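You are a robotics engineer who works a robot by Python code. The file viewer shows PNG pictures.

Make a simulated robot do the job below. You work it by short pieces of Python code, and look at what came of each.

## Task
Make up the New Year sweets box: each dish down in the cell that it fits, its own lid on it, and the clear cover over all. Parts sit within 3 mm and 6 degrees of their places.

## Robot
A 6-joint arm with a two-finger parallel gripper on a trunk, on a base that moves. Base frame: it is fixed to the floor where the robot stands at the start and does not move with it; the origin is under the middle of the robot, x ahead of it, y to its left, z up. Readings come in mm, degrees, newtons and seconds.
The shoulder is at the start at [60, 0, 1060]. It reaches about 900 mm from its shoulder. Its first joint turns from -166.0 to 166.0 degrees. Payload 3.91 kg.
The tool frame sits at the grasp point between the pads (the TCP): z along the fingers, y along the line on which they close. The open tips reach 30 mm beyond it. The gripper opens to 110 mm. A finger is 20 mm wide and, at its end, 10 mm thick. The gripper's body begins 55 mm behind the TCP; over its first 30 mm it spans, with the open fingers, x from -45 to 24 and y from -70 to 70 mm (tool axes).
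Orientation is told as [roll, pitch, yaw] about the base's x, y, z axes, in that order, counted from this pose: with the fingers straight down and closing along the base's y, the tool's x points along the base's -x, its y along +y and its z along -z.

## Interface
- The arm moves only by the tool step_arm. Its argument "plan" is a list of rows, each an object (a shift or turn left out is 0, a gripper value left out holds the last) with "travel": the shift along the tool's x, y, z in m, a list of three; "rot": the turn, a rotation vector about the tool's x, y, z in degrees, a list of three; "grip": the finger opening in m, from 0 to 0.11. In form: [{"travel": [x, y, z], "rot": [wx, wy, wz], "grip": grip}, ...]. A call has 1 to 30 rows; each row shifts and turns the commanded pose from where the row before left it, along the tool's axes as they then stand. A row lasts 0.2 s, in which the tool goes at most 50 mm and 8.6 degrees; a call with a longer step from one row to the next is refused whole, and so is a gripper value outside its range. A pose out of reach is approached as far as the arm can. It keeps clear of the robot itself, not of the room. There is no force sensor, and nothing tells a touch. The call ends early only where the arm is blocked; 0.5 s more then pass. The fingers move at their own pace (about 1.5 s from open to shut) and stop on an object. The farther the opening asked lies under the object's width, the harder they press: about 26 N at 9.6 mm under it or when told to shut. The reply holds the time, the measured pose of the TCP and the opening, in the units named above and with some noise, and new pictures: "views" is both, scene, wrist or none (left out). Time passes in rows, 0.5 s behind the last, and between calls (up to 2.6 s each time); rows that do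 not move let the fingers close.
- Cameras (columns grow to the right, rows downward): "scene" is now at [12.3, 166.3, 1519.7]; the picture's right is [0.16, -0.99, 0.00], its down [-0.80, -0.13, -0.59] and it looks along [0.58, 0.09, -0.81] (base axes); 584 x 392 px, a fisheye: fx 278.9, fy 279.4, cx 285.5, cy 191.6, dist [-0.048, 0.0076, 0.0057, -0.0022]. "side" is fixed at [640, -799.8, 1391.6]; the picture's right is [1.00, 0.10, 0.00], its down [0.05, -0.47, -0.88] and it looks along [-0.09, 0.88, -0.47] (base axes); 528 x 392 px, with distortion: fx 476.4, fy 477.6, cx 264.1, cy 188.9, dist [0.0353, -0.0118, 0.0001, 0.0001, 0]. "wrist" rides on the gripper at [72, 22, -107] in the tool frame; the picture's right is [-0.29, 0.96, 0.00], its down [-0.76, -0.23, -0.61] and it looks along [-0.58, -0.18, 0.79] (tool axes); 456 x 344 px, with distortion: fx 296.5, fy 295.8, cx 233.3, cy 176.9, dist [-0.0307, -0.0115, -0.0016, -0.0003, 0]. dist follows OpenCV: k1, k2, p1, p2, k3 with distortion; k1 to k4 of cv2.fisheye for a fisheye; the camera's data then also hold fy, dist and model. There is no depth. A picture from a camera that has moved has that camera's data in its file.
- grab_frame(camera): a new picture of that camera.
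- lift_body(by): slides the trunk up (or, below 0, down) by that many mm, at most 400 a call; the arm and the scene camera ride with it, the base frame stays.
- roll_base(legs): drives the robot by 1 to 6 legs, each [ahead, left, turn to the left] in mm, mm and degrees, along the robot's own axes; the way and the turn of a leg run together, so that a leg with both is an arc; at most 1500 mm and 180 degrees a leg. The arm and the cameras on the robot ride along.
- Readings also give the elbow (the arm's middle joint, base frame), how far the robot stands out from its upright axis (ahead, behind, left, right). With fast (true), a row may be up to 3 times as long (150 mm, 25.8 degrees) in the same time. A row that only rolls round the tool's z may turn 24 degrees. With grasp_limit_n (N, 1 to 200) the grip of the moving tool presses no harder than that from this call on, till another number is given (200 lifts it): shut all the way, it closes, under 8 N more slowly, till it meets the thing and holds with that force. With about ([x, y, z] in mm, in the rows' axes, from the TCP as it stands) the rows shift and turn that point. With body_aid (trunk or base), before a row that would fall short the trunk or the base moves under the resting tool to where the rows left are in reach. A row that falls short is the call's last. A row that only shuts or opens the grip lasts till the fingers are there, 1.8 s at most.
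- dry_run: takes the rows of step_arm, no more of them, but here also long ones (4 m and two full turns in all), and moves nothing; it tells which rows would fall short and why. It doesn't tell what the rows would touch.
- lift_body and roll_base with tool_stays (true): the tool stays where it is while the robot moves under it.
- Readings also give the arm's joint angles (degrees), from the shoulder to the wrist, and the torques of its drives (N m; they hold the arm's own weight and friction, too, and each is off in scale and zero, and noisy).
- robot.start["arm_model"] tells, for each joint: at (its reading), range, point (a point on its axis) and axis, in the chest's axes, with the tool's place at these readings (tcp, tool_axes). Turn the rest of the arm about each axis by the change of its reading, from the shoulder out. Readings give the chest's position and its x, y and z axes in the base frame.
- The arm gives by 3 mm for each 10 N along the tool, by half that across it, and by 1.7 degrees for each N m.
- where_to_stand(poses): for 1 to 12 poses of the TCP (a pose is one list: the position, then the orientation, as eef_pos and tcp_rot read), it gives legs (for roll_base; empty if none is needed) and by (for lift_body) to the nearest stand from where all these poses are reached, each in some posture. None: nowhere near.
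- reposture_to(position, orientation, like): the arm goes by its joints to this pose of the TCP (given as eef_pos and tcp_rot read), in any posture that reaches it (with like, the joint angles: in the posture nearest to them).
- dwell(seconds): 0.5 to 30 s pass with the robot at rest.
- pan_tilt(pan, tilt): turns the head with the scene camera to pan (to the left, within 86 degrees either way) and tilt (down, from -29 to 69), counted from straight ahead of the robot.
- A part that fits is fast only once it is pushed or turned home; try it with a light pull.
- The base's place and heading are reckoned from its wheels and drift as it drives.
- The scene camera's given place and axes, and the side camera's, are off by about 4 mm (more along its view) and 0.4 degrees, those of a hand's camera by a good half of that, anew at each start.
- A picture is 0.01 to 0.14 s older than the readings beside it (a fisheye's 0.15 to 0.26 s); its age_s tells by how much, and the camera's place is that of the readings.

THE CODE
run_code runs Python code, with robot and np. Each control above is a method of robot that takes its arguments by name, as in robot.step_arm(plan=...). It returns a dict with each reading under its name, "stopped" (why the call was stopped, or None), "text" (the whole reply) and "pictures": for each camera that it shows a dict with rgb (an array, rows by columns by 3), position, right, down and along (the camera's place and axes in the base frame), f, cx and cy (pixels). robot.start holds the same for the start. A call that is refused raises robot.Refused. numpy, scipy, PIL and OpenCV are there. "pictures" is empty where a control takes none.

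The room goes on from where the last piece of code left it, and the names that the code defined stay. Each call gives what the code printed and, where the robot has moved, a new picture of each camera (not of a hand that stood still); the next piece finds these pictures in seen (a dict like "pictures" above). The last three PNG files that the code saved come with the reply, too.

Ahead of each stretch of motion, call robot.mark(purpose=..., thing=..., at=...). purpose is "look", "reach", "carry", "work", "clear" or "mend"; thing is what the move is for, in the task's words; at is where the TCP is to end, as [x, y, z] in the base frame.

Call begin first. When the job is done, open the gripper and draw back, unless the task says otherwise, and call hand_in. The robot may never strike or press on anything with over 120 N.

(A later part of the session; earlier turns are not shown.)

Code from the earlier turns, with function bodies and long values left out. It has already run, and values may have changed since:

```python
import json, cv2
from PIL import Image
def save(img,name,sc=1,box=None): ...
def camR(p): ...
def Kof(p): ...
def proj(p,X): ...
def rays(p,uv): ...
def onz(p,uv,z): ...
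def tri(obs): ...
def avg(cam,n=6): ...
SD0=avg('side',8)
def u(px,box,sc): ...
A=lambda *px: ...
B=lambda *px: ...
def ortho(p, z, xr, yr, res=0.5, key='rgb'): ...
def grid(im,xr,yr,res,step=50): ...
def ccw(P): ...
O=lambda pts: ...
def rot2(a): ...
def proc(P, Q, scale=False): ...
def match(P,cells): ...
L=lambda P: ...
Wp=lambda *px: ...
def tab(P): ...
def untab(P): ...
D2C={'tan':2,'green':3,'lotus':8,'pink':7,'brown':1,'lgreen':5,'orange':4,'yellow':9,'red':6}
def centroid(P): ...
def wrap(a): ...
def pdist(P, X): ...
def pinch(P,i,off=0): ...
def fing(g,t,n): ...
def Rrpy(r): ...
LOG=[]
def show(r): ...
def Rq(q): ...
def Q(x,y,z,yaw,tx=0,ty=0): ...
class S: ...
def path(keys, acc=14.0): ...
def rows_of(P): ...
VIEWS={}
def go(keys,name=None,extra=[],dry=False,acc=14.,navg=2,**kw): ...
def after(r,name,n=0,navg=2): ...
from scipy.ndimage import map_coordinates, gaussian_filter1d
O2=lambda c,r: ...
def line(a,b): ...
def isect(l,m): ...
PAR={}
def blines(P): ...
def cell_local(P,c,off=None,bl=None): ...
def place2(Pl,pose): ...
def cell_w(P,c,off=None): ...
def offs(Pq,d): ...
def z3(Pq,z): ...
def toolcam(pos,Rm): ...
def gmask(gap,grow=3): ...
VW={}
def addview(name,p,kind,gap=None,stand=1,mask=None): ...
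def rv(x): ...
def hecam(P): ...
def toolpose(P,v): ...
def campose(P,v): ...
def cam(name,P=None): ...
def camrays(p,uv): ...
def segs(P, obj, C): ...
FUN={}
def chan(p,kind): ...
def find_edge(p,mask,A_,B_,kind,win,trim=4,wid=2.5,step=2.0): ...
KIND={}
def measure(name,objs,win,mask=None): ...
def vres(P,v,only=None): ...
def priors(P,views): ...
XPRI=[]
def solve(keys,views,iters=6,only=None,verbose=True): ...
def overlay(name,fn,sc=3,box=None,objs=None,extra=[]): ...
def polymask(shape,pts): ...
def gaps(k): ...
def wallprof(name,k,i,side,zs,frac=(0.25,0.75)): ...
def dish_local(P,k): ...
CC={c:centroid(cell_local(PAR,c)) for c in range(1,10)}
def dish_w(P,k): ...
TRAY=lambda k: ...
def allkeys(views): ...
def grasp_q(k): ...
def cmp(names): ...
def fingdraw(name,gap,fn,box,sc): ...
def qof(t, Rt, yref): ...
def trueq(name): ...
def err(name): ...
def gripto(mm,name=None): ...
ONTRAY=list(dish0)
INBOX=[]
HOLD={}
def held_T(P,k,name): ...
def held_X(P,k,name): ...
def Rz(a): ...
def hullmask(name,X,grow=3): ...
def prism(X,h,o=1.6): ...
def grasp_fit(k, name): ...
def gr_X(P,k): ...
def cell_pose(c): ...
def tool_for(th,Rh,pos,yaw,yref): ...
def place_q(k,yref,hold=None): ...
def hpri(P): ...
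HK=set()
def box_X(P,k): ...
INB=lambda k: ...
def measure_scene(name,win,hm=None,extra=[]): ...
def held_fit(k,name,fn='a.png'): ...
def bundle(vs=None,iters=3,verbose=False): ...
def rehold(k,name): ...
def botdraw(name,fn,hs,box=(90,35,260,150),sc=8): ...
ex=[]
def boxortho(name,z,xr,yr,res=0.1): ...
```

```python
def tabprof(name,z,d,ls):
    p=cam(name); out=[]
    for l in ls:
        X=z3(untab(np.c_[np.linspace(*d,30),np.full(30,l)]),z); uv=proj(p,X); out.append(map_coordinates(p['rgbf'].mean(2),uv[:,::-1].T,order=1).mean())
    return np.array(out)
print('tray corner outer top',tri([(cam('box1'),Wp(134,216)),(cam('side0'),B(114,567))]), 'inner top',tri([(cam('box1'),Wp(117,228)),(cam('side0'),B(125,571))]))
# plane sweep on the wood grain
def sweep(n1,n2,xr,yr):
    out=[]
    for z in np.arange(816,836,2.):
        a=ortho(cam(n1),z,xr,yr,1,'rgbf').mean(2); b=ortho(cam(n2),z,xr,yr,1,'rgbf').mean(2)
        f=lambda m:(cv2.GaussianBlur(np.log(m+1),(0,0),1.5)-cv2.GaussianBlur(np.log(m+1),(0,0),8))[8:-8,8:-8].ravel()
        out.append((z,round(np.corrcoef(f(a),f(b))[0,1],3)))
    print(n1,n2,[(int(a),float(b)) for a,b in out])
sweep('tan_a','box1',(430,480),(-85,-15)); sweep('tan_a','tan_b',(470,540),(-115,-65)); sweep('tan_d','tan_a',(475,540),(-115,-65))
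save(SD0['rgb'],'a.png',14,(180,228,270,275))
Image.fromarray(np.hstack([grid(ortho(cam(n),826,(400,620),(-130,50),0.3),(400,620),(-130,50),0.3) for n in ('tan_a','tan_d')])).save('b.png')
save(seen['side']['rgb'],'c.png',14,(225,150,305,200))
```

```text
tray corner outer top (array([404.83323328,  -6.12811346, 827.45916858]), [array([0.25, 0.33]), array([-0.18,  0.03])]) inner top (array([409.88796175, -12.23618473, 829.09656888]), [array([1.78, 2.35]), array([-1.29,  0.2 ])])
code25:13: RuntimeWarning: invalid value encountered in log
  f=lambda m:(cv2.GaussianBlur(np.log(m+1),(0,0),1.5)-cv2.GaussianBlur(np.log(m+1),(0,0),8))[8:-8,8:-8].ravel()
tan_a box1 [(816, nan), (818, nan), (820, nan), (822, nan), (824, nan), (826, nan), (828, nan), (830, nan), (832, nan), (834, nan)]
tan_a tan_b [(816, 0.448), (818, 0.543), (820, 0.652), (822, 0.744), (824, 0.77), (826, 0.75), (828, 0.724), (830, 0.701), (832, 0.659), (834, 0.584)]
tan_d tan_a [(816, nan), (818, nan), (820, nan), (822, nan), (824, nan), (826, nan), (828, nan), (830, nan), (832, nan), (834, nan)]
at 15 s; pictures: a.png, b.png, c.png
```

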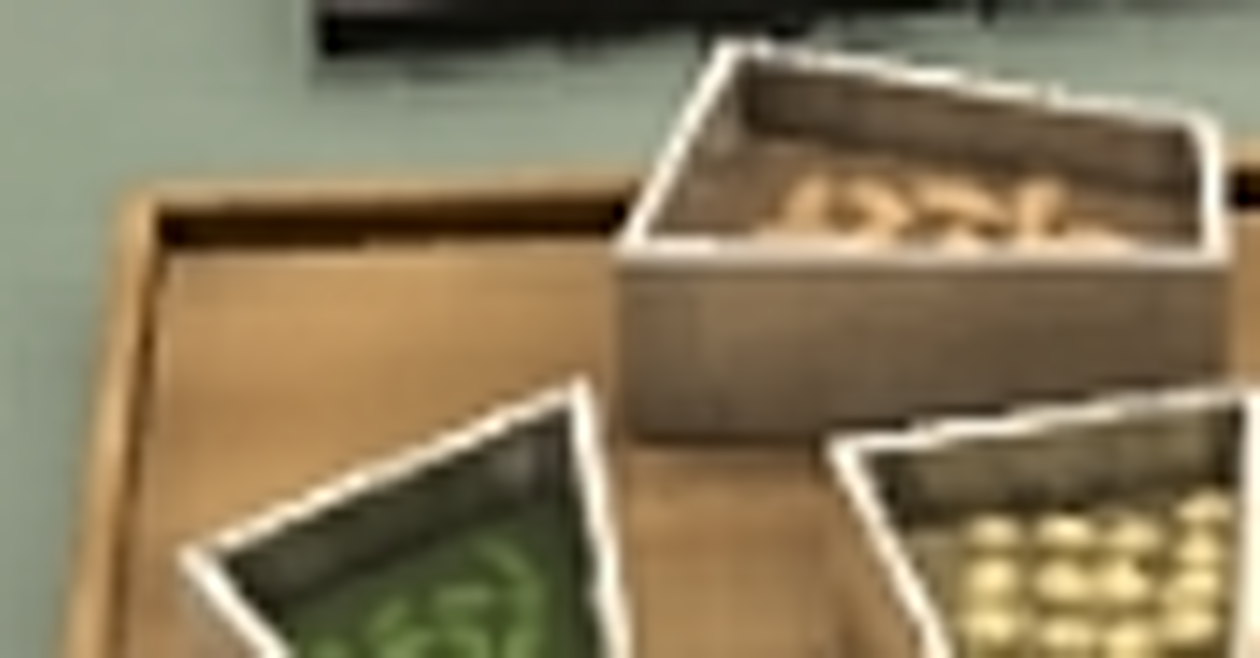

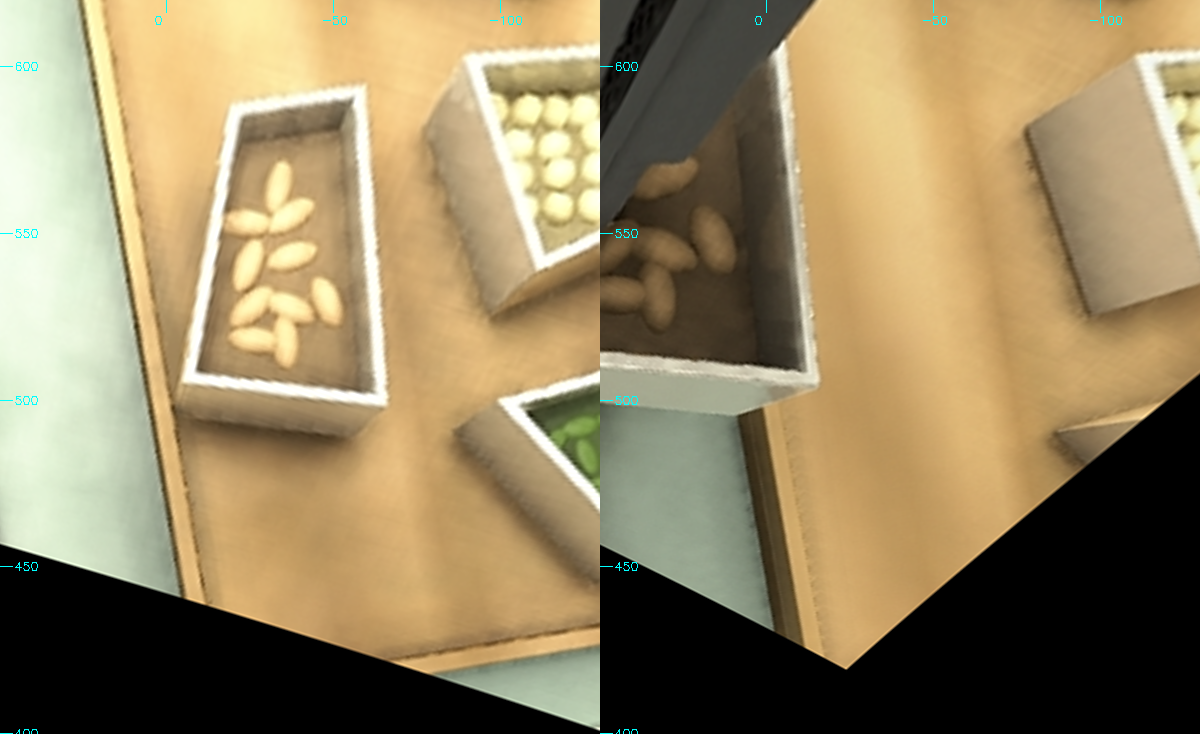

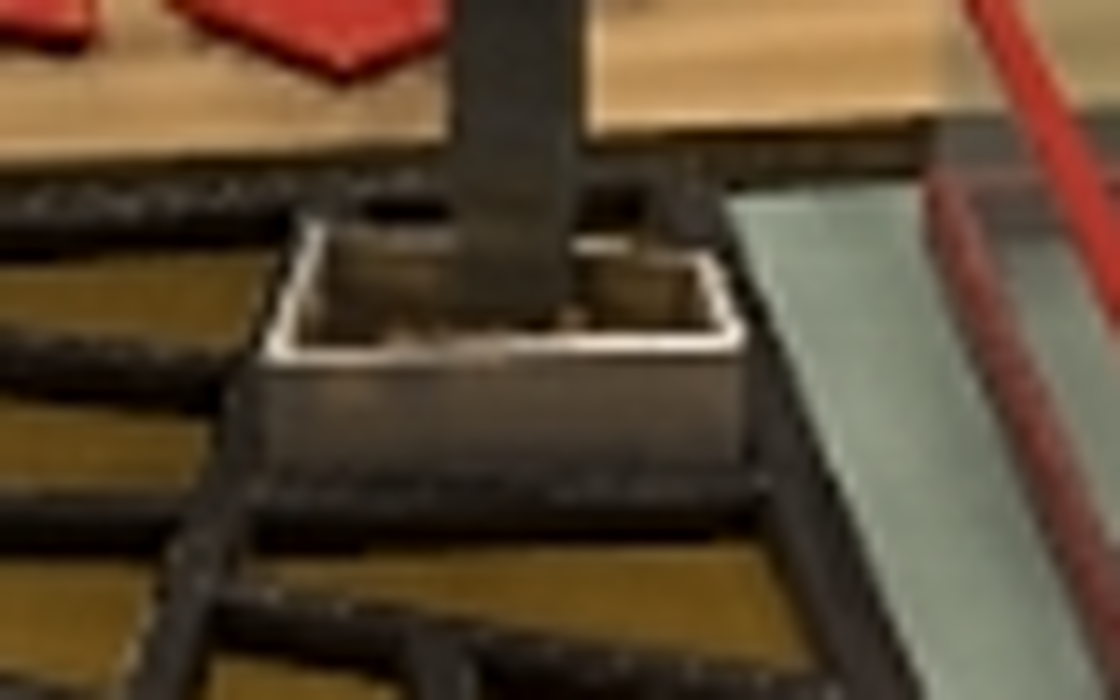

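```python
HD=34.; PAR['hd'][:]=33.8
COVER=ccw([(600,390),(791,433),(856,153),(663,111)])
def obstacles(skip=None):
    ob=[(k,offs(dish_w(PAR,k),1.5),PAR['zr'][0]) for k in ONTRAY if k!=skip]
    ob+=[(k,offs(box_X(PAR,k)[:,:2],1.5),862.) for k in INBOX if k!=skip]
    return ob+[('cover',offs(COVER,5),888.),('coverknob',ccw([(707,252),(747,252),(747,292),(707,292)]),918.)]+EXOB
EXOB=[]
def clearance(P,held=None,skip=None,ob=None):
    ob=ob or obstacles(skip); best={}
    P=np.array([np.interp(np.linspace(0,len(P)-1,3*len(P)),np.arange(len(P)),P[:,j]) for j in range(7)]).T
    for q in P:
        Rt=Rq(q); g=q[6]/2
        pts=[[x,s_*(g+y),30] for x in(-10,10) for y in(0,10) for s_ in(1,-1)]+[[x,s_*(g+17),4] for x in(-10,10) for s_ in(1,-1)]+[[x,y,-55] for x in(-45,24) for y in(-70,0,70)]
        X=np.array(pts,float)
        if held is not None: X=np.r_[X,held]
        X=X@Rt.T+q[:3]
        for n,Pq,zt in ob:
            if np.linalg.norm(Pq.mean(0)-q[:2])>330: continue
            d=np.maximum(pdist(Pq,X[:,:2]),0); dz=np.maximum(X[:,2]-zt,0); m=np.hypot(d,dz).min()
            best[n]=min(best.get(n,999),m)
    return {k:round(float(v),1) for k,v in best.items() if v<22}
def held_pts(k):
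    Pl=offs(dish_local(PAR,k)-CC[D2C[k]],1.5); Pl=np.concatenate([np.linspace(Pl[i],Pl[(i+1)%4],6) for i in range(4)])
    return z3(Pl,-HD+3)@HOLD[k][1].T+HOLD[k][0]
E0=np.r_[0.4,-0.6,0.4,0.2,0.15,0]
def arch(a,b,zc,r1=30,r2=30,v1=30,v2=18,g=None):
    a1=a.copy(); a1[2]=zc; b1=b.copy(); b1[2]=zc
    ks=[dict(q=a1,r=r1,v=v1),dict(q=b1,r=r2),dict(q=b,v=v2)]
    if g is not None:
        ks[1]['g']=g
    return ks
def setdown(k,name):
    t,Rm=held_T(PAR,k,name); cp=cell_pose(D2C[k]); PAR['B'+k]=np.r_[(t[:2]-cp[:2])@rot2(PAR['box'][2]),wrap(np.degrees(np.arctan2(Rm[1,0],Rm[0,0]))-cp[2])]; INBOX.append(k)
def release(k,name,ease=0):
    setdown(k,name); robot.mark(purpose='clear',thing=k+' dish',at=[float(x) for x in S.q[:3]+[0,0,ease]])
    rows=([{'travel':[0,0,-ease/1000]}] if ease else [])+[{'grip':0.014}]
    r=robot.step_arm(plan=rows); S.q[:3]+=Rq(S.q)@[0,0,-ease]; S.grip=14.; after(r,None)
def fetch(k,dry=False):
    g=grasp_q(k)-E0; ks=arch(S.q,g,935,r1=28,r2=30,g=20.)
    P=path(ks); print(len(P)-1,'rows; clearance',clearance(P,skip=k))
    if dry: return go(ks,dry=True)
    robot.mark(purpose='reach',thing=k+' dish',at=[float(x) for x in g[:3]])
    r=go(ks,k+'_c',extra=[{'grip':0.0}])
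    if r['stopped']: return
    addview(k+'_c',VIEWS[k+'_c'],'wrist'); grasp_fit(k,k+'_c'); overlay(k+'_c','a.png',3)
def grasp_fit(k,name):
    old=PAR['P'+k].copy(); PAR['G'+k]=old.copy(); obj=('fun','gr',k); ONTRAY.remove(k); HK.clear()
    XPRI.append(lambda P:(P['G'+k]-old)/[1.5,1.5,1])
    for win in (5,2.5,1.6):
        measure_scene(name,win,hullmask(name,prism(gr_X(PAR,k),30))); measure(name,[obj],win)
        solve(['v'+name,'G'+k],[name],verbose=win<2)
    XPRI.pop(); x=PAR['G'+k]; print('dish moved by',(x-old).round(2),'true-cmd',err(name).round(2)); rehold(k,name)
    print('rim in tool',(z3(dish_local(PAR,k)-CC[D2C[k]],0)@HOLD[k][1].T+HOLD[k][0]).round(1).tolist())
release('tan','tan_f',3.5); print(PAR['Btan'])
fetch('green')
```

```text
None rows 0 t 16.1 cmd [525.5 292.2 881.9  -4.   -0.2   0.3] meas [526.7, 291.4, 883.4] [0.0, 0.1, -3.9] gap 14.3 q [-54.3, 68.2, 0.0, 39.9, 0.2, 71.8, 58.2] chest [97.9, -228.6, 1059.2]
[-0.2215526  -0.26291035  0.29467646]
19 rows; clearance {'tan': 0.0, 'lotus': 15.1}
green_c rows 20 t 20.9 cmd [ 503.3 -136.3  877.5  105.5   -0.2    0. ] meas [505.1, -136.9, 880.6] [0.2, 0.1, 105.3] gap 2.3 q [-14.6, 35.3, 0.0, 108.3, 0.0, 36.6, -90.6] chest [98.5, -229.6, 1058.2]
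   cam in cmd tool frame [  72.1   19.7 -109.1] [-0.5811 -0.1751  0.7947] [-0.2925  0.9563 -0.0033]
  green_c 256 med 0.11 out 0 [ 0.23 -2.03  0.05 -0.03  0.03  0.09] [0.]
dish moved by [ 1.69  0.5  -0.18] true-cmd [ 2.3  -1.71  1.99  0.08 -0.17  0.1 ]
rim in tool [[53.6, 18.2, 21.8], [49.7, -0.3, 21.7], [-53.0, -0.4, 21.5], [-26.0, 52.0, 21.8]]
at 21 s; pictures: scene, wrist, side, a.png
```

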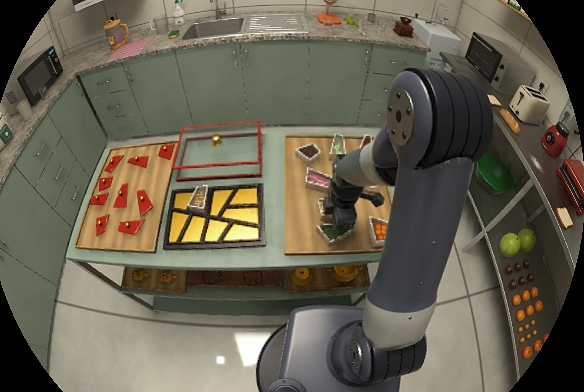

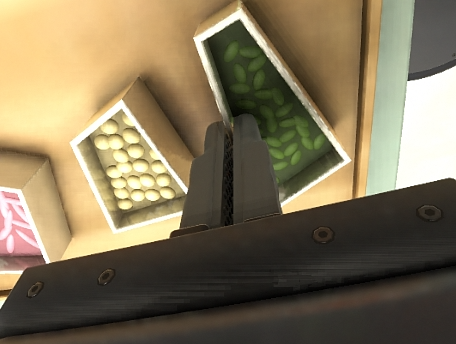

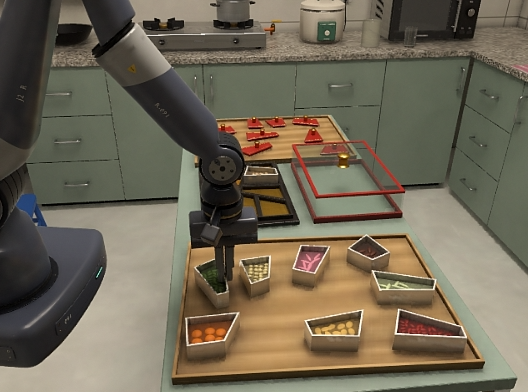

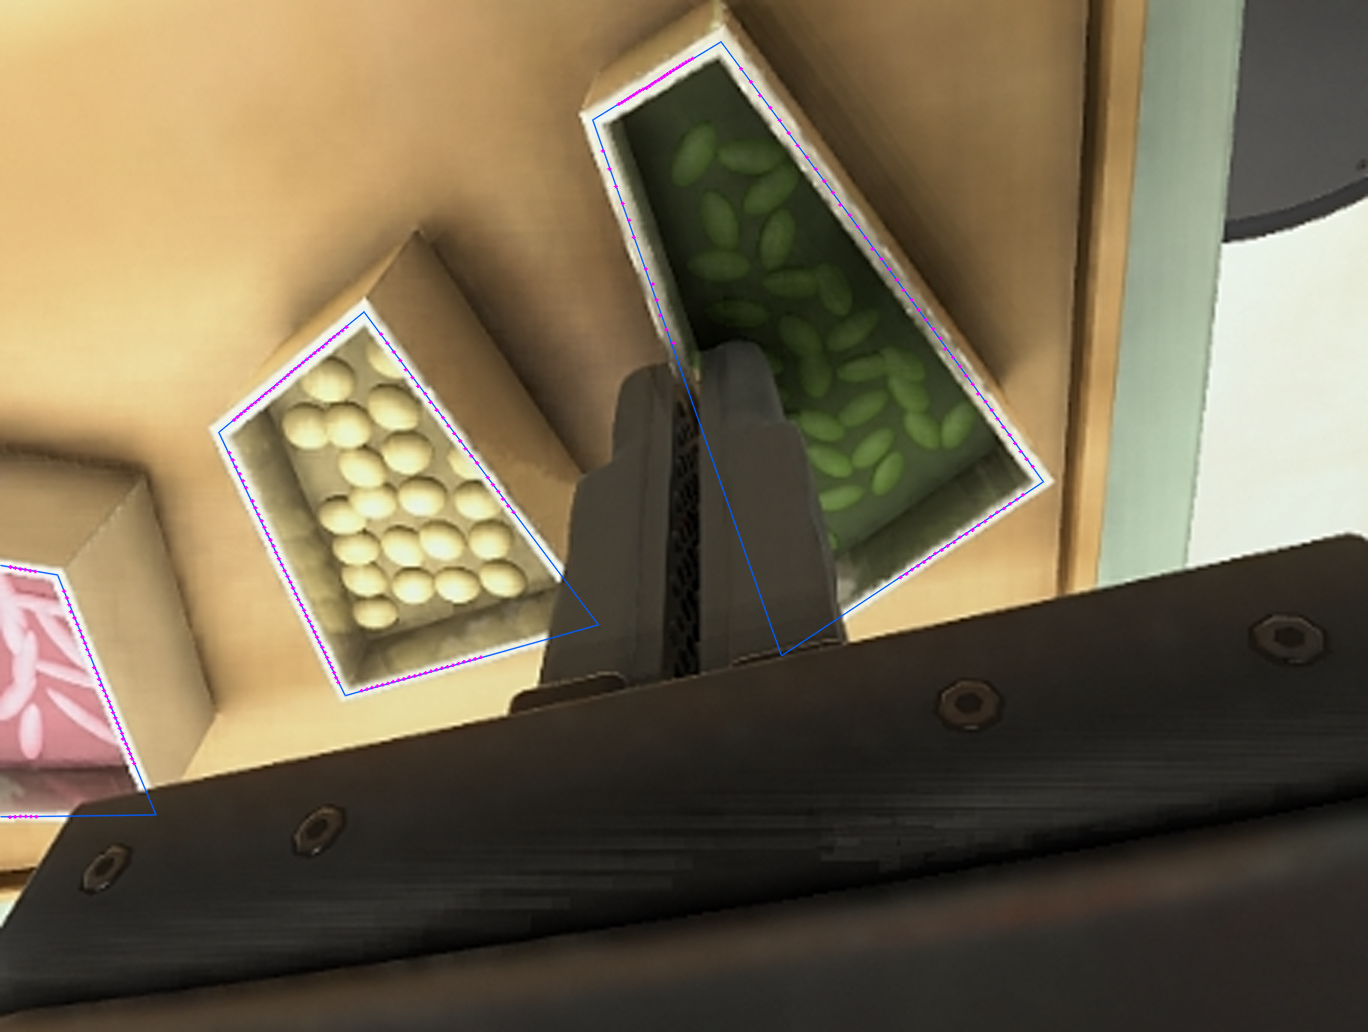

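```python
YP={'green':-11,'lotus':4,'brown':-76,'pink':-6,'orange':100,'lgreen':89,'yellow':102,'red':193}
def carry(k,via=None,zc=944,dry=False):
    pq=place_q(k,YP[k]); hv=pq-E0+[0,0,16,0,0,0]; ks=arch(S.q,hv,zc,r1=28,r2=26,v1=26,v2=15)
    if via is not None:
        f_=via[2]; q=ks[0]['q']*(1-f_)+ks[1]['q']*f_; q[:2]=via[:2]; ks.insert(1,dict(q=q,r=150))
    P=path(ks,12); print(len(P)-1,'rows; clearance',clearance(P,held_pts(k)))
    if dry: return go(ks,dry=True,acc=12)
    robot.mark(purpose='carry',thing=k+' dish',at=[float(x) for x in pq[:3]])
    r=go(ks,k+'_e',acc=12)
    if r['stopped']: return
    S.h=held_fit(k,k+'_e')
def lower(k):
    pq=place_q(k,YP[k],S.h)-err(k+'_e'); print((pq-S.q).round(2))
    go([dict(q=pq+[0,0,12,0,0,0],v=8,r=3),dict(q=pq+[0,0,-0.8,0,0,0],v=5)],k+'_f')
    S.h=held_fit(k,k+'_f'); print('torques',[r['joint torques'] for r in LOG[-2:]])
carry('green')
```

```text
21 rows; clearance {'tan': 12.6}
green_e rows 21 t 25.6 cmd [535.6 195.9 899.4 -13.1  -0.5   0.1] meas [537.8, 195.7, 900.2] [0.2, 0.1, -13.1] gap 2.6 q [-47.8, 55.8, 0.0, 61.9, 0.2, 62.1, 61.1] chest [97.5, -227.1, 1060.3]
   cam in cmd tool frame [  70.5   21.2 -107.1] [-0.5827 -0.1793  0.7926] [-0.29    0.9571  0.0034]
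  green_e 462 med 0.09 out 0 [-0.59  0.91  0.05  0.15  0.    0.07] [0.]
held delta [ 0.11  0.02 -0.4   0.64 -0.14 -0.1 ] sd [0.16 0.07 0.46 0.69 0.54 0.12] tool sd [0.14 0.07 0.1  0.06 0.1  0.04] true-cmd [ 0.61 -0.56  0.23  0.21  0.14  0.03]
bottom centre off [ 0.04 -0.25 16.03] rot off [-0.64  0.04  0.12]
at 26 s; pictures: scene, wrist, side, a.png
```

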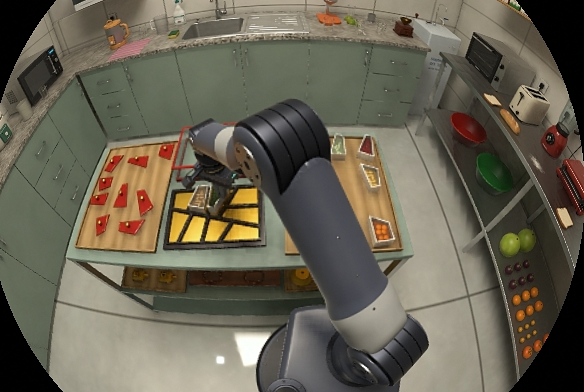

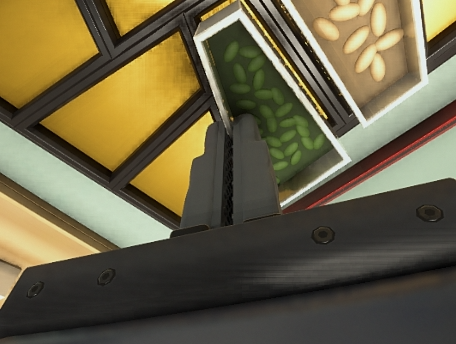

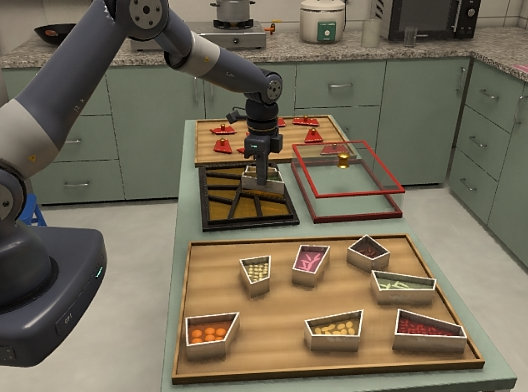

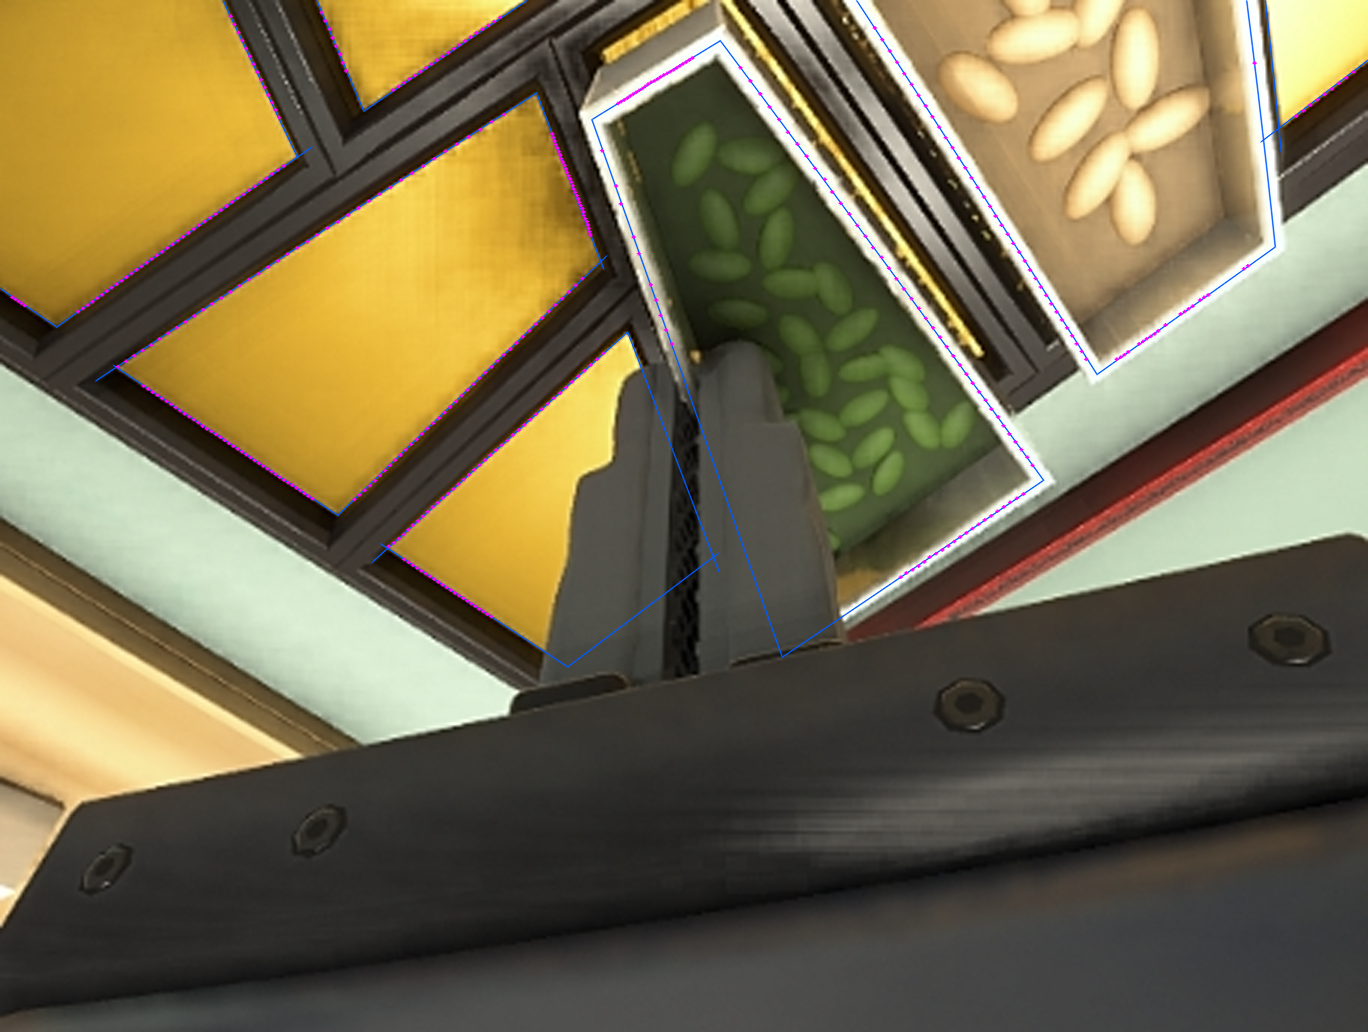

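```python
lower('green')
```

```text
[ -0.11  -0.36 -16.23  -0.11  -0.63   0.11]
green_f rows 4 t 26.7 cmd [535.5 195.5 882.4 -13.3  -1.1   0.2] meas [537.2, 193.9, 884.4] [1.1, -0.1, -13.1] gap 2.6 q [-47.7, 56.8, 0.0, 63.2, 0.5, 58.9, 60.8] chest [97.5, -227.2, 1060.4]
   cam in cmd tool frame [  70.   21. -108.] [-0.5858 -0.1762  0.791 ] [-0.2878  0.9576  0.0003]
  green_f 422 med 0.11 out 0 [-1.8   0.34 -0.18  0.21 -0.04  0.07] [-0.03]
held delta [-0.   -0.   -0.03  0.34 -0.49 -0.09] sd [0.17 0.07 0.47 0.82 0.6  0.12] tool sd [0.11 0.07 0.16 0.08 0.1  0.04] true-cmd [ 0.42 -1.22  1.08  0.33 -0.05 -0.19]
bottom centre off [ 0.35 -0.44 -0.14] rot off [ 0.35 -0.67  0.1 ]
torques [[-0.24, -20.58, -1.15, -4.98, 0.09, 0.04, 0.12], [-0.58, -19.58, -1.24, -4.12, -0.06, -0.05, 0.2]]
at 27 s; pictures: scene, wrist, side, a.png
```

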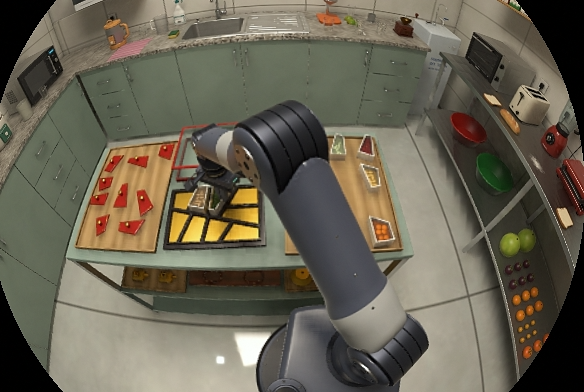

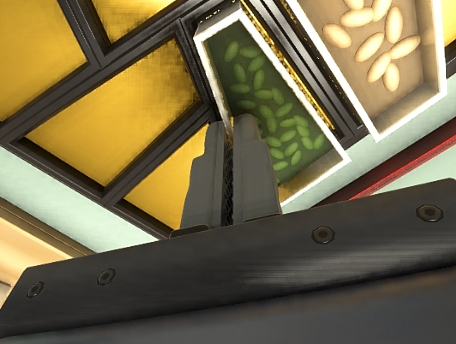

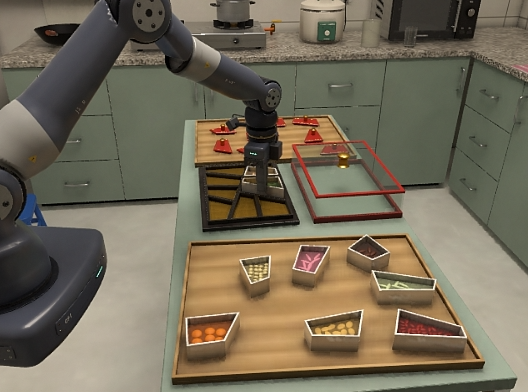

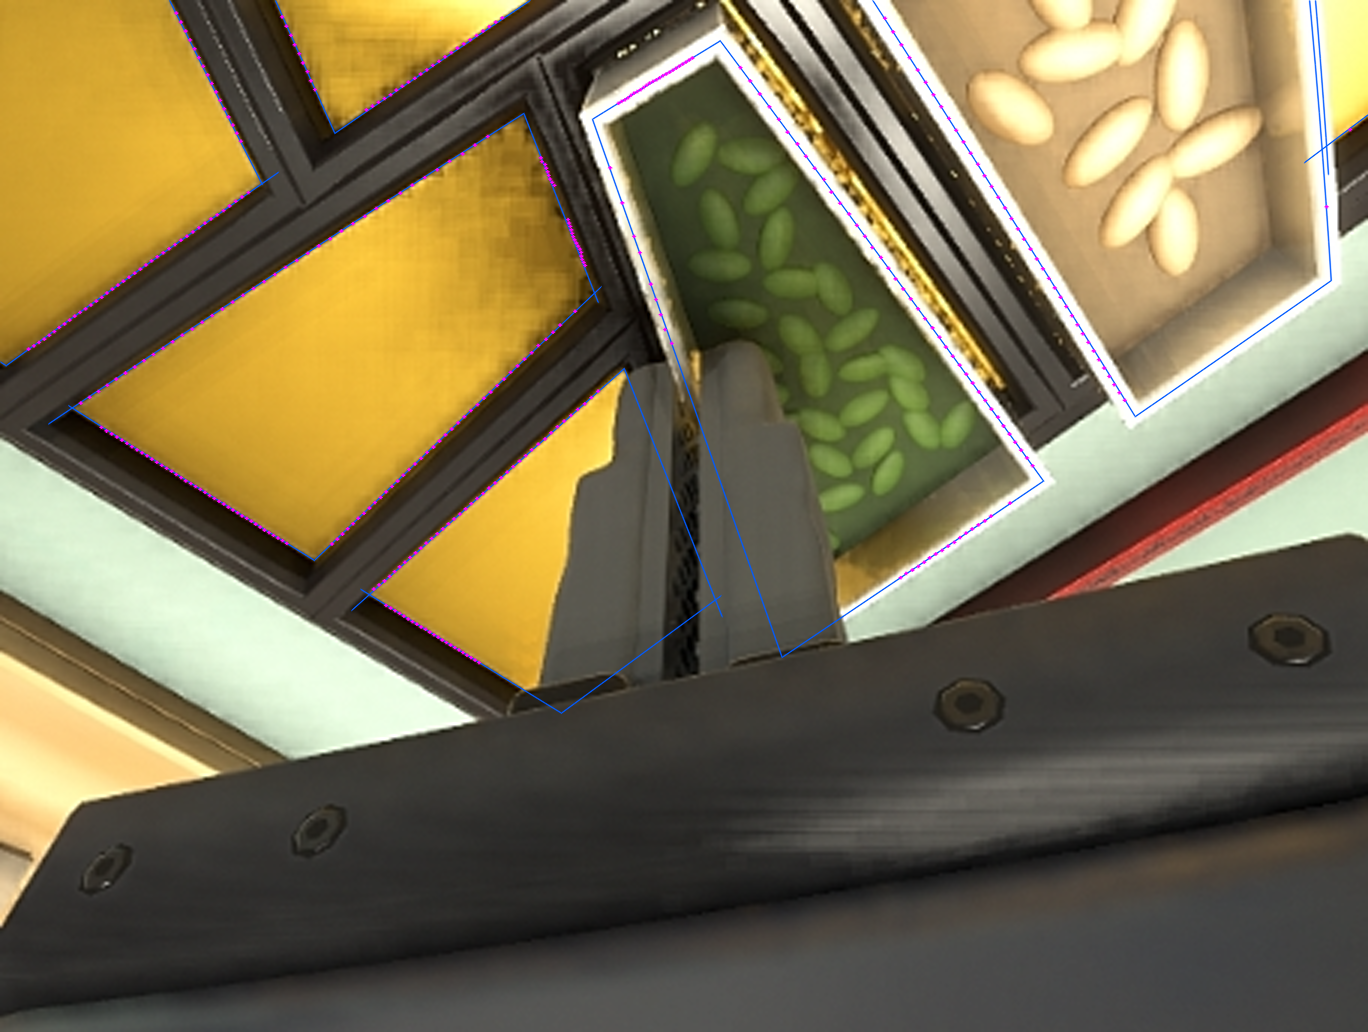

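```python
def hpri(P):
    o=[P[k]/[.5,.25,.4,.35,.35,.3] for k in sorted(HK)]
    return np.concatenate(o) if o else np.zeros(0)
XPRI[:]=[hpri]
bundle(); print(PAR['Btan'].round(2)); cmp(['tan_e','green_c','green_e','green_f'])
release('green','green_f'); print(PAR['Bgreen'].round(2))
DEPTH=10.5
fetch('lotus')
```

```text
{'box': array([489.87, 218.36,   0.25]), 'half': array([ 94.73, 139.77]), 'zf': array([828.36]), 'hf': array([7.24]), 'w': array([6.13]), 'zr': array([857.88]), 'he': array([-0.29, -1.31,  4.91, -0.13,  0.02,  0.  ]), 'gapd': array([2.35]), 'hd': array([33.73])}
[-0.48 -0.62  0.13]
tan_e true-cmd [ 0.8 -0.7  0.7] [-0.25  0.03  0.03] true-meas [-0.2 -1.1 -1.1] [-0.14  0.15  0.2 ] true-cam [ 0.01 -0.02  1.25 -0.02 -0.04 -0.09]
green_c true-cmd [ 2.2 -1.   2.1] [-0.13  0.08 -0.01] true-meas [ 0.4 -0.4 -1. ] [-0.02  0.05  0.16] true-cam [ 0.13 -1.32  0.16 -0.02 -0.03  0.01]
green_e true-cmd [ 1.1 -0.7  0. ] [-0.24  0.07  0.12] true-meas [-1.1 -0.5 -0.7] [0.01 0.01 0.08] true-cam [-0.12  0.74 -0.15  0.04  0.01 -0.02]
green_f true-cmd [ 0.9 -1.4  1. ] [-0.09 -0.21  0.24] true-meas [-0.8  0.2 -1. ] [-0.03  0.09  0.09] true-cam [-1.34  0.14 -0.28  0.12 -0.04 -0.02]
None rows 0 t 27.3 cmd [535.5 195.5 882.4 -13.3  -1.1   0.2] meas [536.8, 193.5, 883.7] [1.1, -0.1, -13.1] gap 14.3 q [-47.7, 56.8, 0.0, 63.3, 0.5, 58.9, 60.8] chest [97.5, -227.2, 1060.3]
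[-0.25 -0.82  0.06]
22 rows; clearance {'green': 0.0}
lotus_c rows 23 t 32.5 cmd [ 539.5 -124.5  877.   113.8   -0.2    0. ] meas [540.7, -125.1, 892.1] [0.0, 0.3, 113.8] gap 0.0 q [-15.0, 37.4, 0.0, 101.0, -0.4, 41.6, -98.4] chest [95.9, -228.2, 1059.0]
   cam in cmd tool frame [  73.    22.6 -120.8] [-0.5767 -0.1774  0.7974] [-0.2917  0.9565  0.0018]
  lotus_c 121 med 0.07 out 1 [ 0.27  0.58  0.42 -0.02  0.01  0.06] [0.]
dish moved by [-0.25  0.39 -0.04] true-cmd [ 0.57 -1.25 13.71  0.09  0.06  0.42]
rim in tool [[36.7, -0.1, 33.1], [30.5, -34.5, 33.0], [-28.1, -56.6, 32.5], [-33.3, -0.1, 32.6]]
at 33 s; pictures: scene, wrist, side, a.png
```

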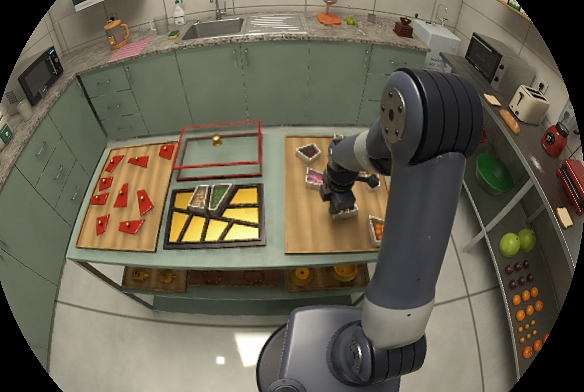

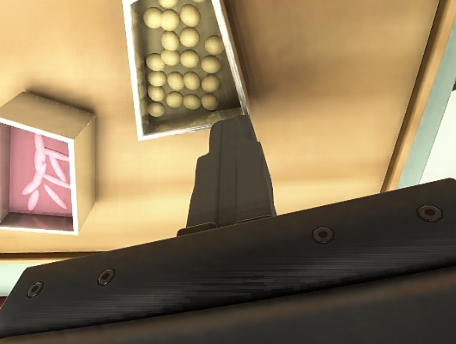

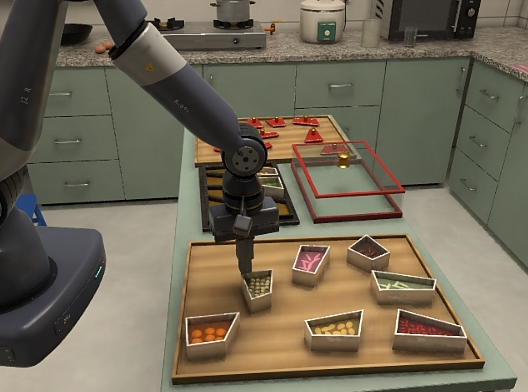

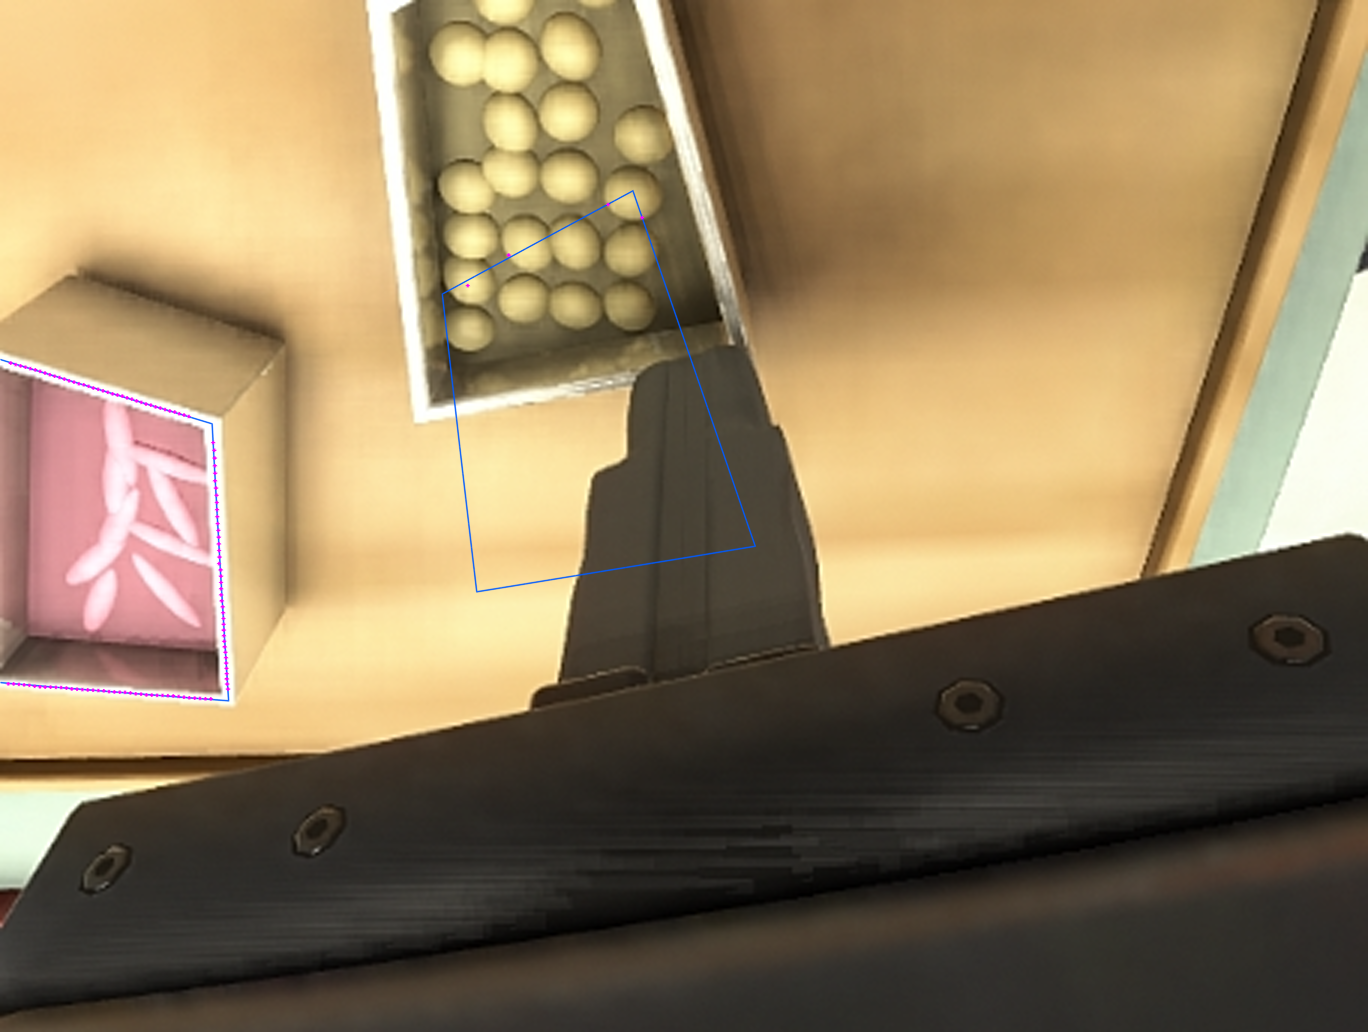

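```python
for r in LOG[-8:]: print(r['t'],r['cmd'].round(1),r['eef_pos'],r['finger_gap'],r['joint torques'])
print(LOG[-1]['text'])
qs=S.q.copy(); gs=S.grip; S.q=LOG[-2]['cmd'].copy(); S.grip=14.
P=path(arch(S.q,qs,935,r1=28,r2=30,g=20.)); S.q=qs; S.grip=gs; print(P.round(1))
print('rim now',onz(cam('lotus_c'),[Wp(420,415),Wp(745,352),Wp(380,5)],857.9).round(1)); print('rim was',dish_w(PAR,'lotus').round(1))
SD1=avg('side',3); SC2=avg('scene',3); save(SD1['rgb'],'a.png',7,(190,150,350,330)); save(SC2['rgb'],'b.png',6,(160,130,400,260))
```

```text
14.4 [525.  292.1 896.6  -4.2  -0.4   0.3] [526.0, 292.4, 898.4] 2.3 [0.06, -22.34, -1.25, -5.62, 0.06, -0.02, 0.11]
15.3 [525.4 292.2 878.4  -4.   -0.2   0.3] [526.9, 291.0, 883.3] 2.3 [0.95, -17.46, -1.27, -3.89, -0.13, -0.47, 0.1]
16.1 [525.5 292.2 881.9  -4.   -0.2   0.3] [526.7, 291.4, 883.4] 14.3 [-0.1, -21.89, -1.22, -5.61, 0.17, 0.1, 0.12]
20.9 [ 503.3 -136.3  877.5  105.5   -0.2    0. ] [505.1, -136.9, 880.6] 2.3 [-1.24, -12.26, -1.17, -1.66, 0.21, 0.14, 0.08]
25.6 [535.6 195.9 899.4 -13.1  -0.5   0.1] [537.8, 195.7, 900.2] 2.6 [-0.24, -20.58, -1.15, -4.98, 0.09, 0.04, 0.12]
26.7 [535.5 195.5 882.4 -13.3  -1.1   0.2] [537.2, 193.9, 884.4] 2.6 [-0.58, -19.58, -1.24, -4.12, -0.06, -0.05, 0.2]
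27.3 [535.5 195.5 882.4 -13.3  -1.1   0.2] [536.8, 193.5, 883.7] 14.3 [-0.27, -19.45, -1.31, -4.71, 0.13, 0.07, 0.13]
32.5 [ 539.5 -124.5  877.   113.8   -0.2    0. ] [540.7, -125.1, 892.1] 0.0 [0.45, -2.56, -1.29, 0.55, -0.27, -0.9, 0.18]
t: 32.5
eef_pos: [540.7, -125.1, 892.1]
tcp_rot: [0.0, 0.3, 113.8]
finger_gap: 0.0
joint angles: [-15.0, 37.4, 0.0, 101.0, -0.4, 41.6, -98.4]
joint torques: [0.45, -2.56, -1.29, 0.55, -0.27, -0.9, 0.18]
elbow: [348.0, -177.8, 1367.2]
joints allow a turn about the tool's z of: [270.0, -70.0]
trunk travel left (down, up): [-500.0, 90.0]
robot x, y, heading: [100.0, -227.2, 0.5]
stands out: [504.0, 296.0, 296.0, 296.0]
chest position: [95.9, -228.2, 1059.0]
chest axes: [[1.0, 0.0038, 0.001], [-0.0038, 1.0, -0.0005], [-0.001, 0.0005, 1.0]]
head pan, tilt: [9.1, 54.2]
[[ 535.5  195.5  882.4  -13.3   -1.1    0.2   14. ]
 [ 535.5  195.5  889.8  -13.3   -1.1    0.2   14. ]
 [ 535.5  195.5  910.   -13.2   -1.1    0.2   14. ]
 [ 535.6  185.8  934.6   -9.4   -1.1    0.2   14.2]
 [ 535.9  166.4  935.    -1.7   -1.     0.2   14.5]
 [ 536.1  146.7  935.     6.2   -1.     0.2   14.9]
 [ 536.3  126.9  935.    14.    -0.9    0.2   15.3]
 [ 536.6  107.1  935.    21.9   -0.8    0.1   15.7]
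 [ 536.8   87.3  935.    29.7   -0.8    0.1   16. ]
 [ 537.1   67.6  935.    37.6   -0.7    0.1   16.4]
 [ 537.3   47.8  935.    45.4   -0.7    0.1   16.8]
 [ 537.6   28.   935.    53.3   -0.6    0.1   17.1]
 [ 537.8    8.3  935.    61.1   -0.5    0.1   17.5]
 [ 538.1  -11.5  935.    69.    -0.5    0.1   17.9]
 [ 538.3  -31.3  935.    76.8   -0.4    0.1   18.3]
 [ 538.5  -51.   935.    84.7   -0.4    0.    18.6]
 [ 538.8  -70.8  935.    92.5   -0.3    0.    19. ]
 [ 539.   -90.6  935.   100.4   -0.3    0.    19.4]
 [ 539.3 -109.8  935.   108.    -0.2    0.    19.7]
 [ 539.4 -123.1  921.2  113.3   -0.2    0.    20. ]
 [ 539.5 -124.5  901.1  113.8   -0.2    0.    20. ]
 [ 539.5 -124.5  884.4  113.8   -0.2    0.    20. ]
 [ 539.5 -124.5  877.   113.8   -0.2    0.    20. ]]
rim now [[ 588.9 -117.1  857.9]
 [ 534.6 -135.6  857.9]
 [ 590.4 -179.8  857.9]]
rim was [[ 555.4 -159.8]
 [ 584.2 -140.3]
 [ 580.6  -77.7]
 [ 526.8  -95.9]]
at 33 s; pictures: a.png, b.png
```

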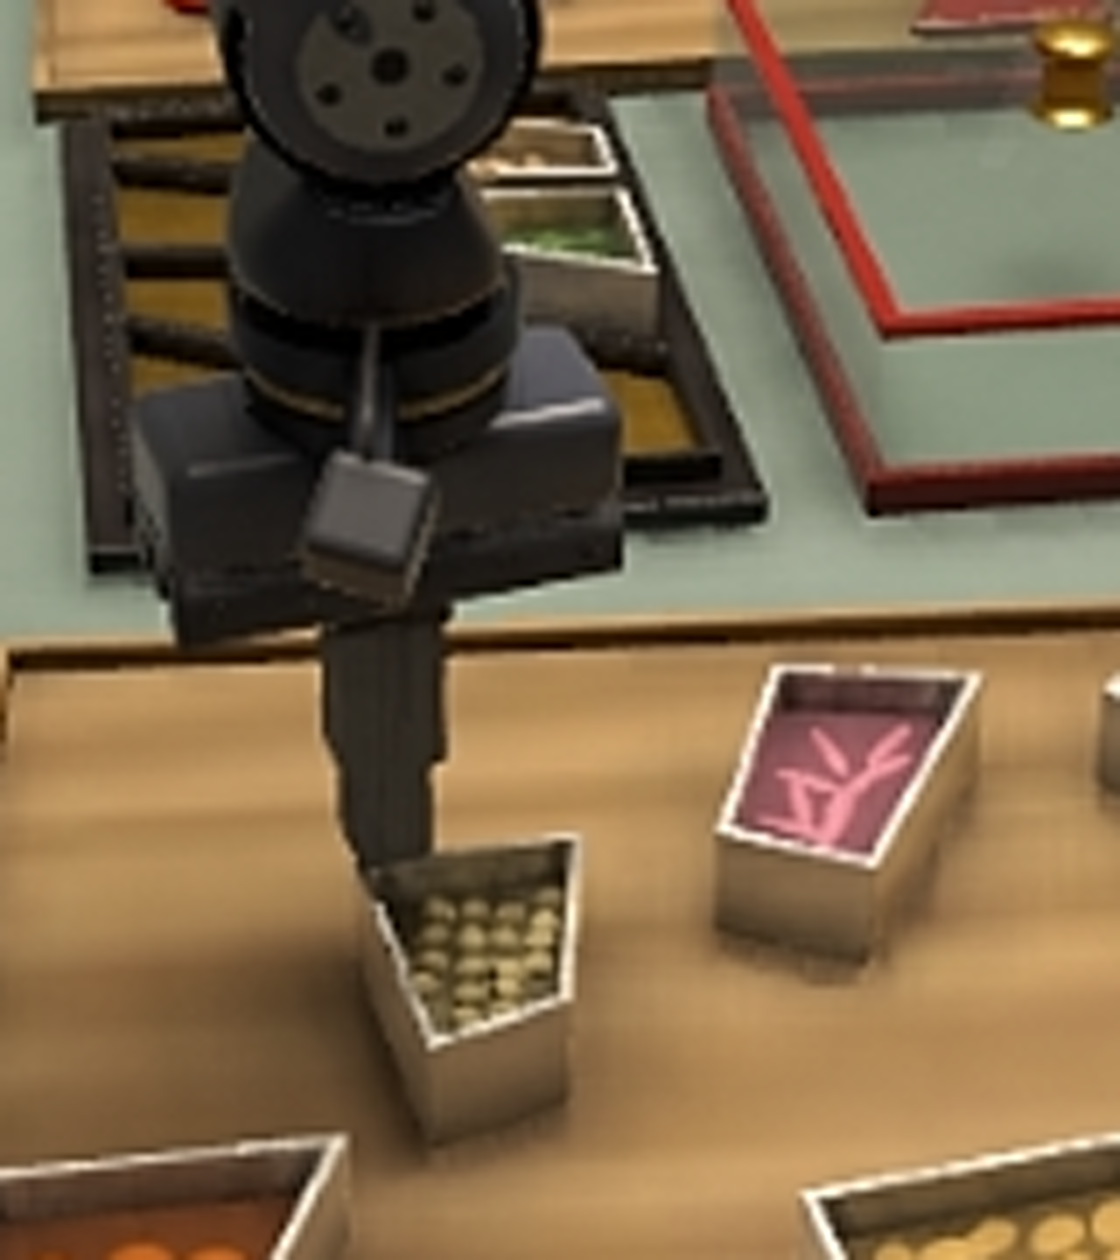

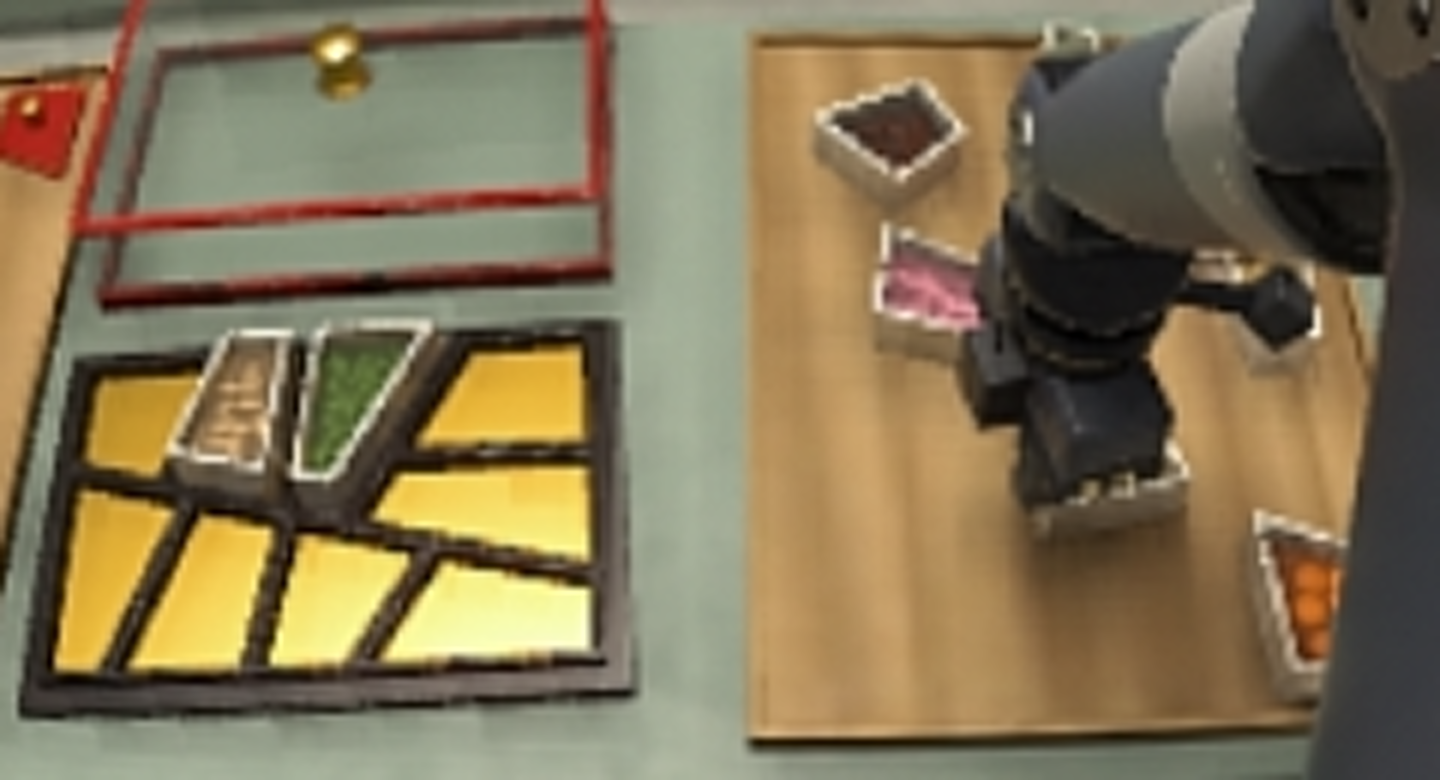

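```python
def retire(k,tag):
    # keep the old sightings of a dish under its old pose
    key='O'+k+tag; PAR[key]=PAR['P'+k].copy()
    for v in VW.values():
        if TRAY(k) in v['meas']: v['meas'][('fun','old',k,key)]=v['meas'].pop(TRAY(k))
def old_X(P,k,key): x=P[key]; return z3(place2(dish_local(P,k)-CC[D2C[k]],[x[0],x[1],np.radians(x[2])]),P['zr'][0])
FUN['old']=old_X; KIND['old']='rim'
VW['lotus_c']['meas'].pop(('fun','gr','lotus'),None); retire('lotus','0'); ONTRAY.append('lotus')
PAR['Plotus']=PAR['Plotus']+[8,-39.6,0]
for win in (6,3,1.6):
    measure('lotus_c',[TRAY('lotus')],win); solve(['Plotus'],['lotus_c'],verbose=win<2)
print(PAR['Plotus'],PAR['Olotus0'])
DEPTH=8.5
g=grasp_q('lotus')-E0; print(g)
robot.mark(purpose='mend',thing='lotus-seed dish',at=[float(x) for x in g[:3]])
q0=S.q.copy(); up=q0.copy(); up[2]=900; up2=q0.copy(); up2[2]=914; pre=g.copy(); pre[2]=908
go([dict(q=up,v=14,r=4),dict(q=up2,v=16,r=10),dict(q=pre,v=22,g=20.)],'lotus_b')
addview('lotus_b',VIEWS['lotus_b'],'wrist')
def pre_fit(k,name):
    HK.clear(); old=PAR['P'+k].copy()
    for win in (5,2.5,1.6):
        measure_scene(name,win); solve(['v'+name],[name],verbose=win<2)
    ms=VW[name]['meas'].get(TRAY(k)); print('edge points',[len(m['uv']) for m in ms] if ms else None,'res',np.round(np.median(np.abs(vres(PAR,VW[name],[TRAY(k)]))),2),'true-cmd',err(name).round(2))
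    overlay(name,'a.png',3)
pre_fit('lotus','lotus_b')
```

```text
lotus_c 209 med 0.09 out 0 [ 0.27  0.58  0.42 -0.02  0.01  0.06] [0.]
[ 567.60758483 -155.04470502  122.63599571] [ 560.5179678  -115.94642708  124.13790271]
[ 546.30892077 -163.03343458  878.98271934  112.343907     -0.15          0.        ]
lotus_b rows 6 t 34.4 cmd [ 546.3 -163.   908.   112.3   -0.2    0. ] meas [547.8, -164.0, 910.5] [0.4, 0.2, 112.7] gap 20.6 q [-9.3, 34.6, 0.0, 100.9, -0.2, 44.8, -103.0] chest [97.3, -228.9, 1059.9]
   cam in cmd tool frame [  72.6   20.9 -108.8] [-0.5813 -0.1707  0.7956] [-0.2852  0.9585 -0.0028]
  lotus_b 225 med 0.09 out 0 [-0.01 -0.7   0.18 -0.09 -0.   -0.1 ] [0.]
edge points [32, 29, 9, 37] res 0.09 true-cmd [ 0.55 -1.24  1.77  0.32 -0.16  0.25]
at 34 s; pictures: scene, wrist, side, a.png
```

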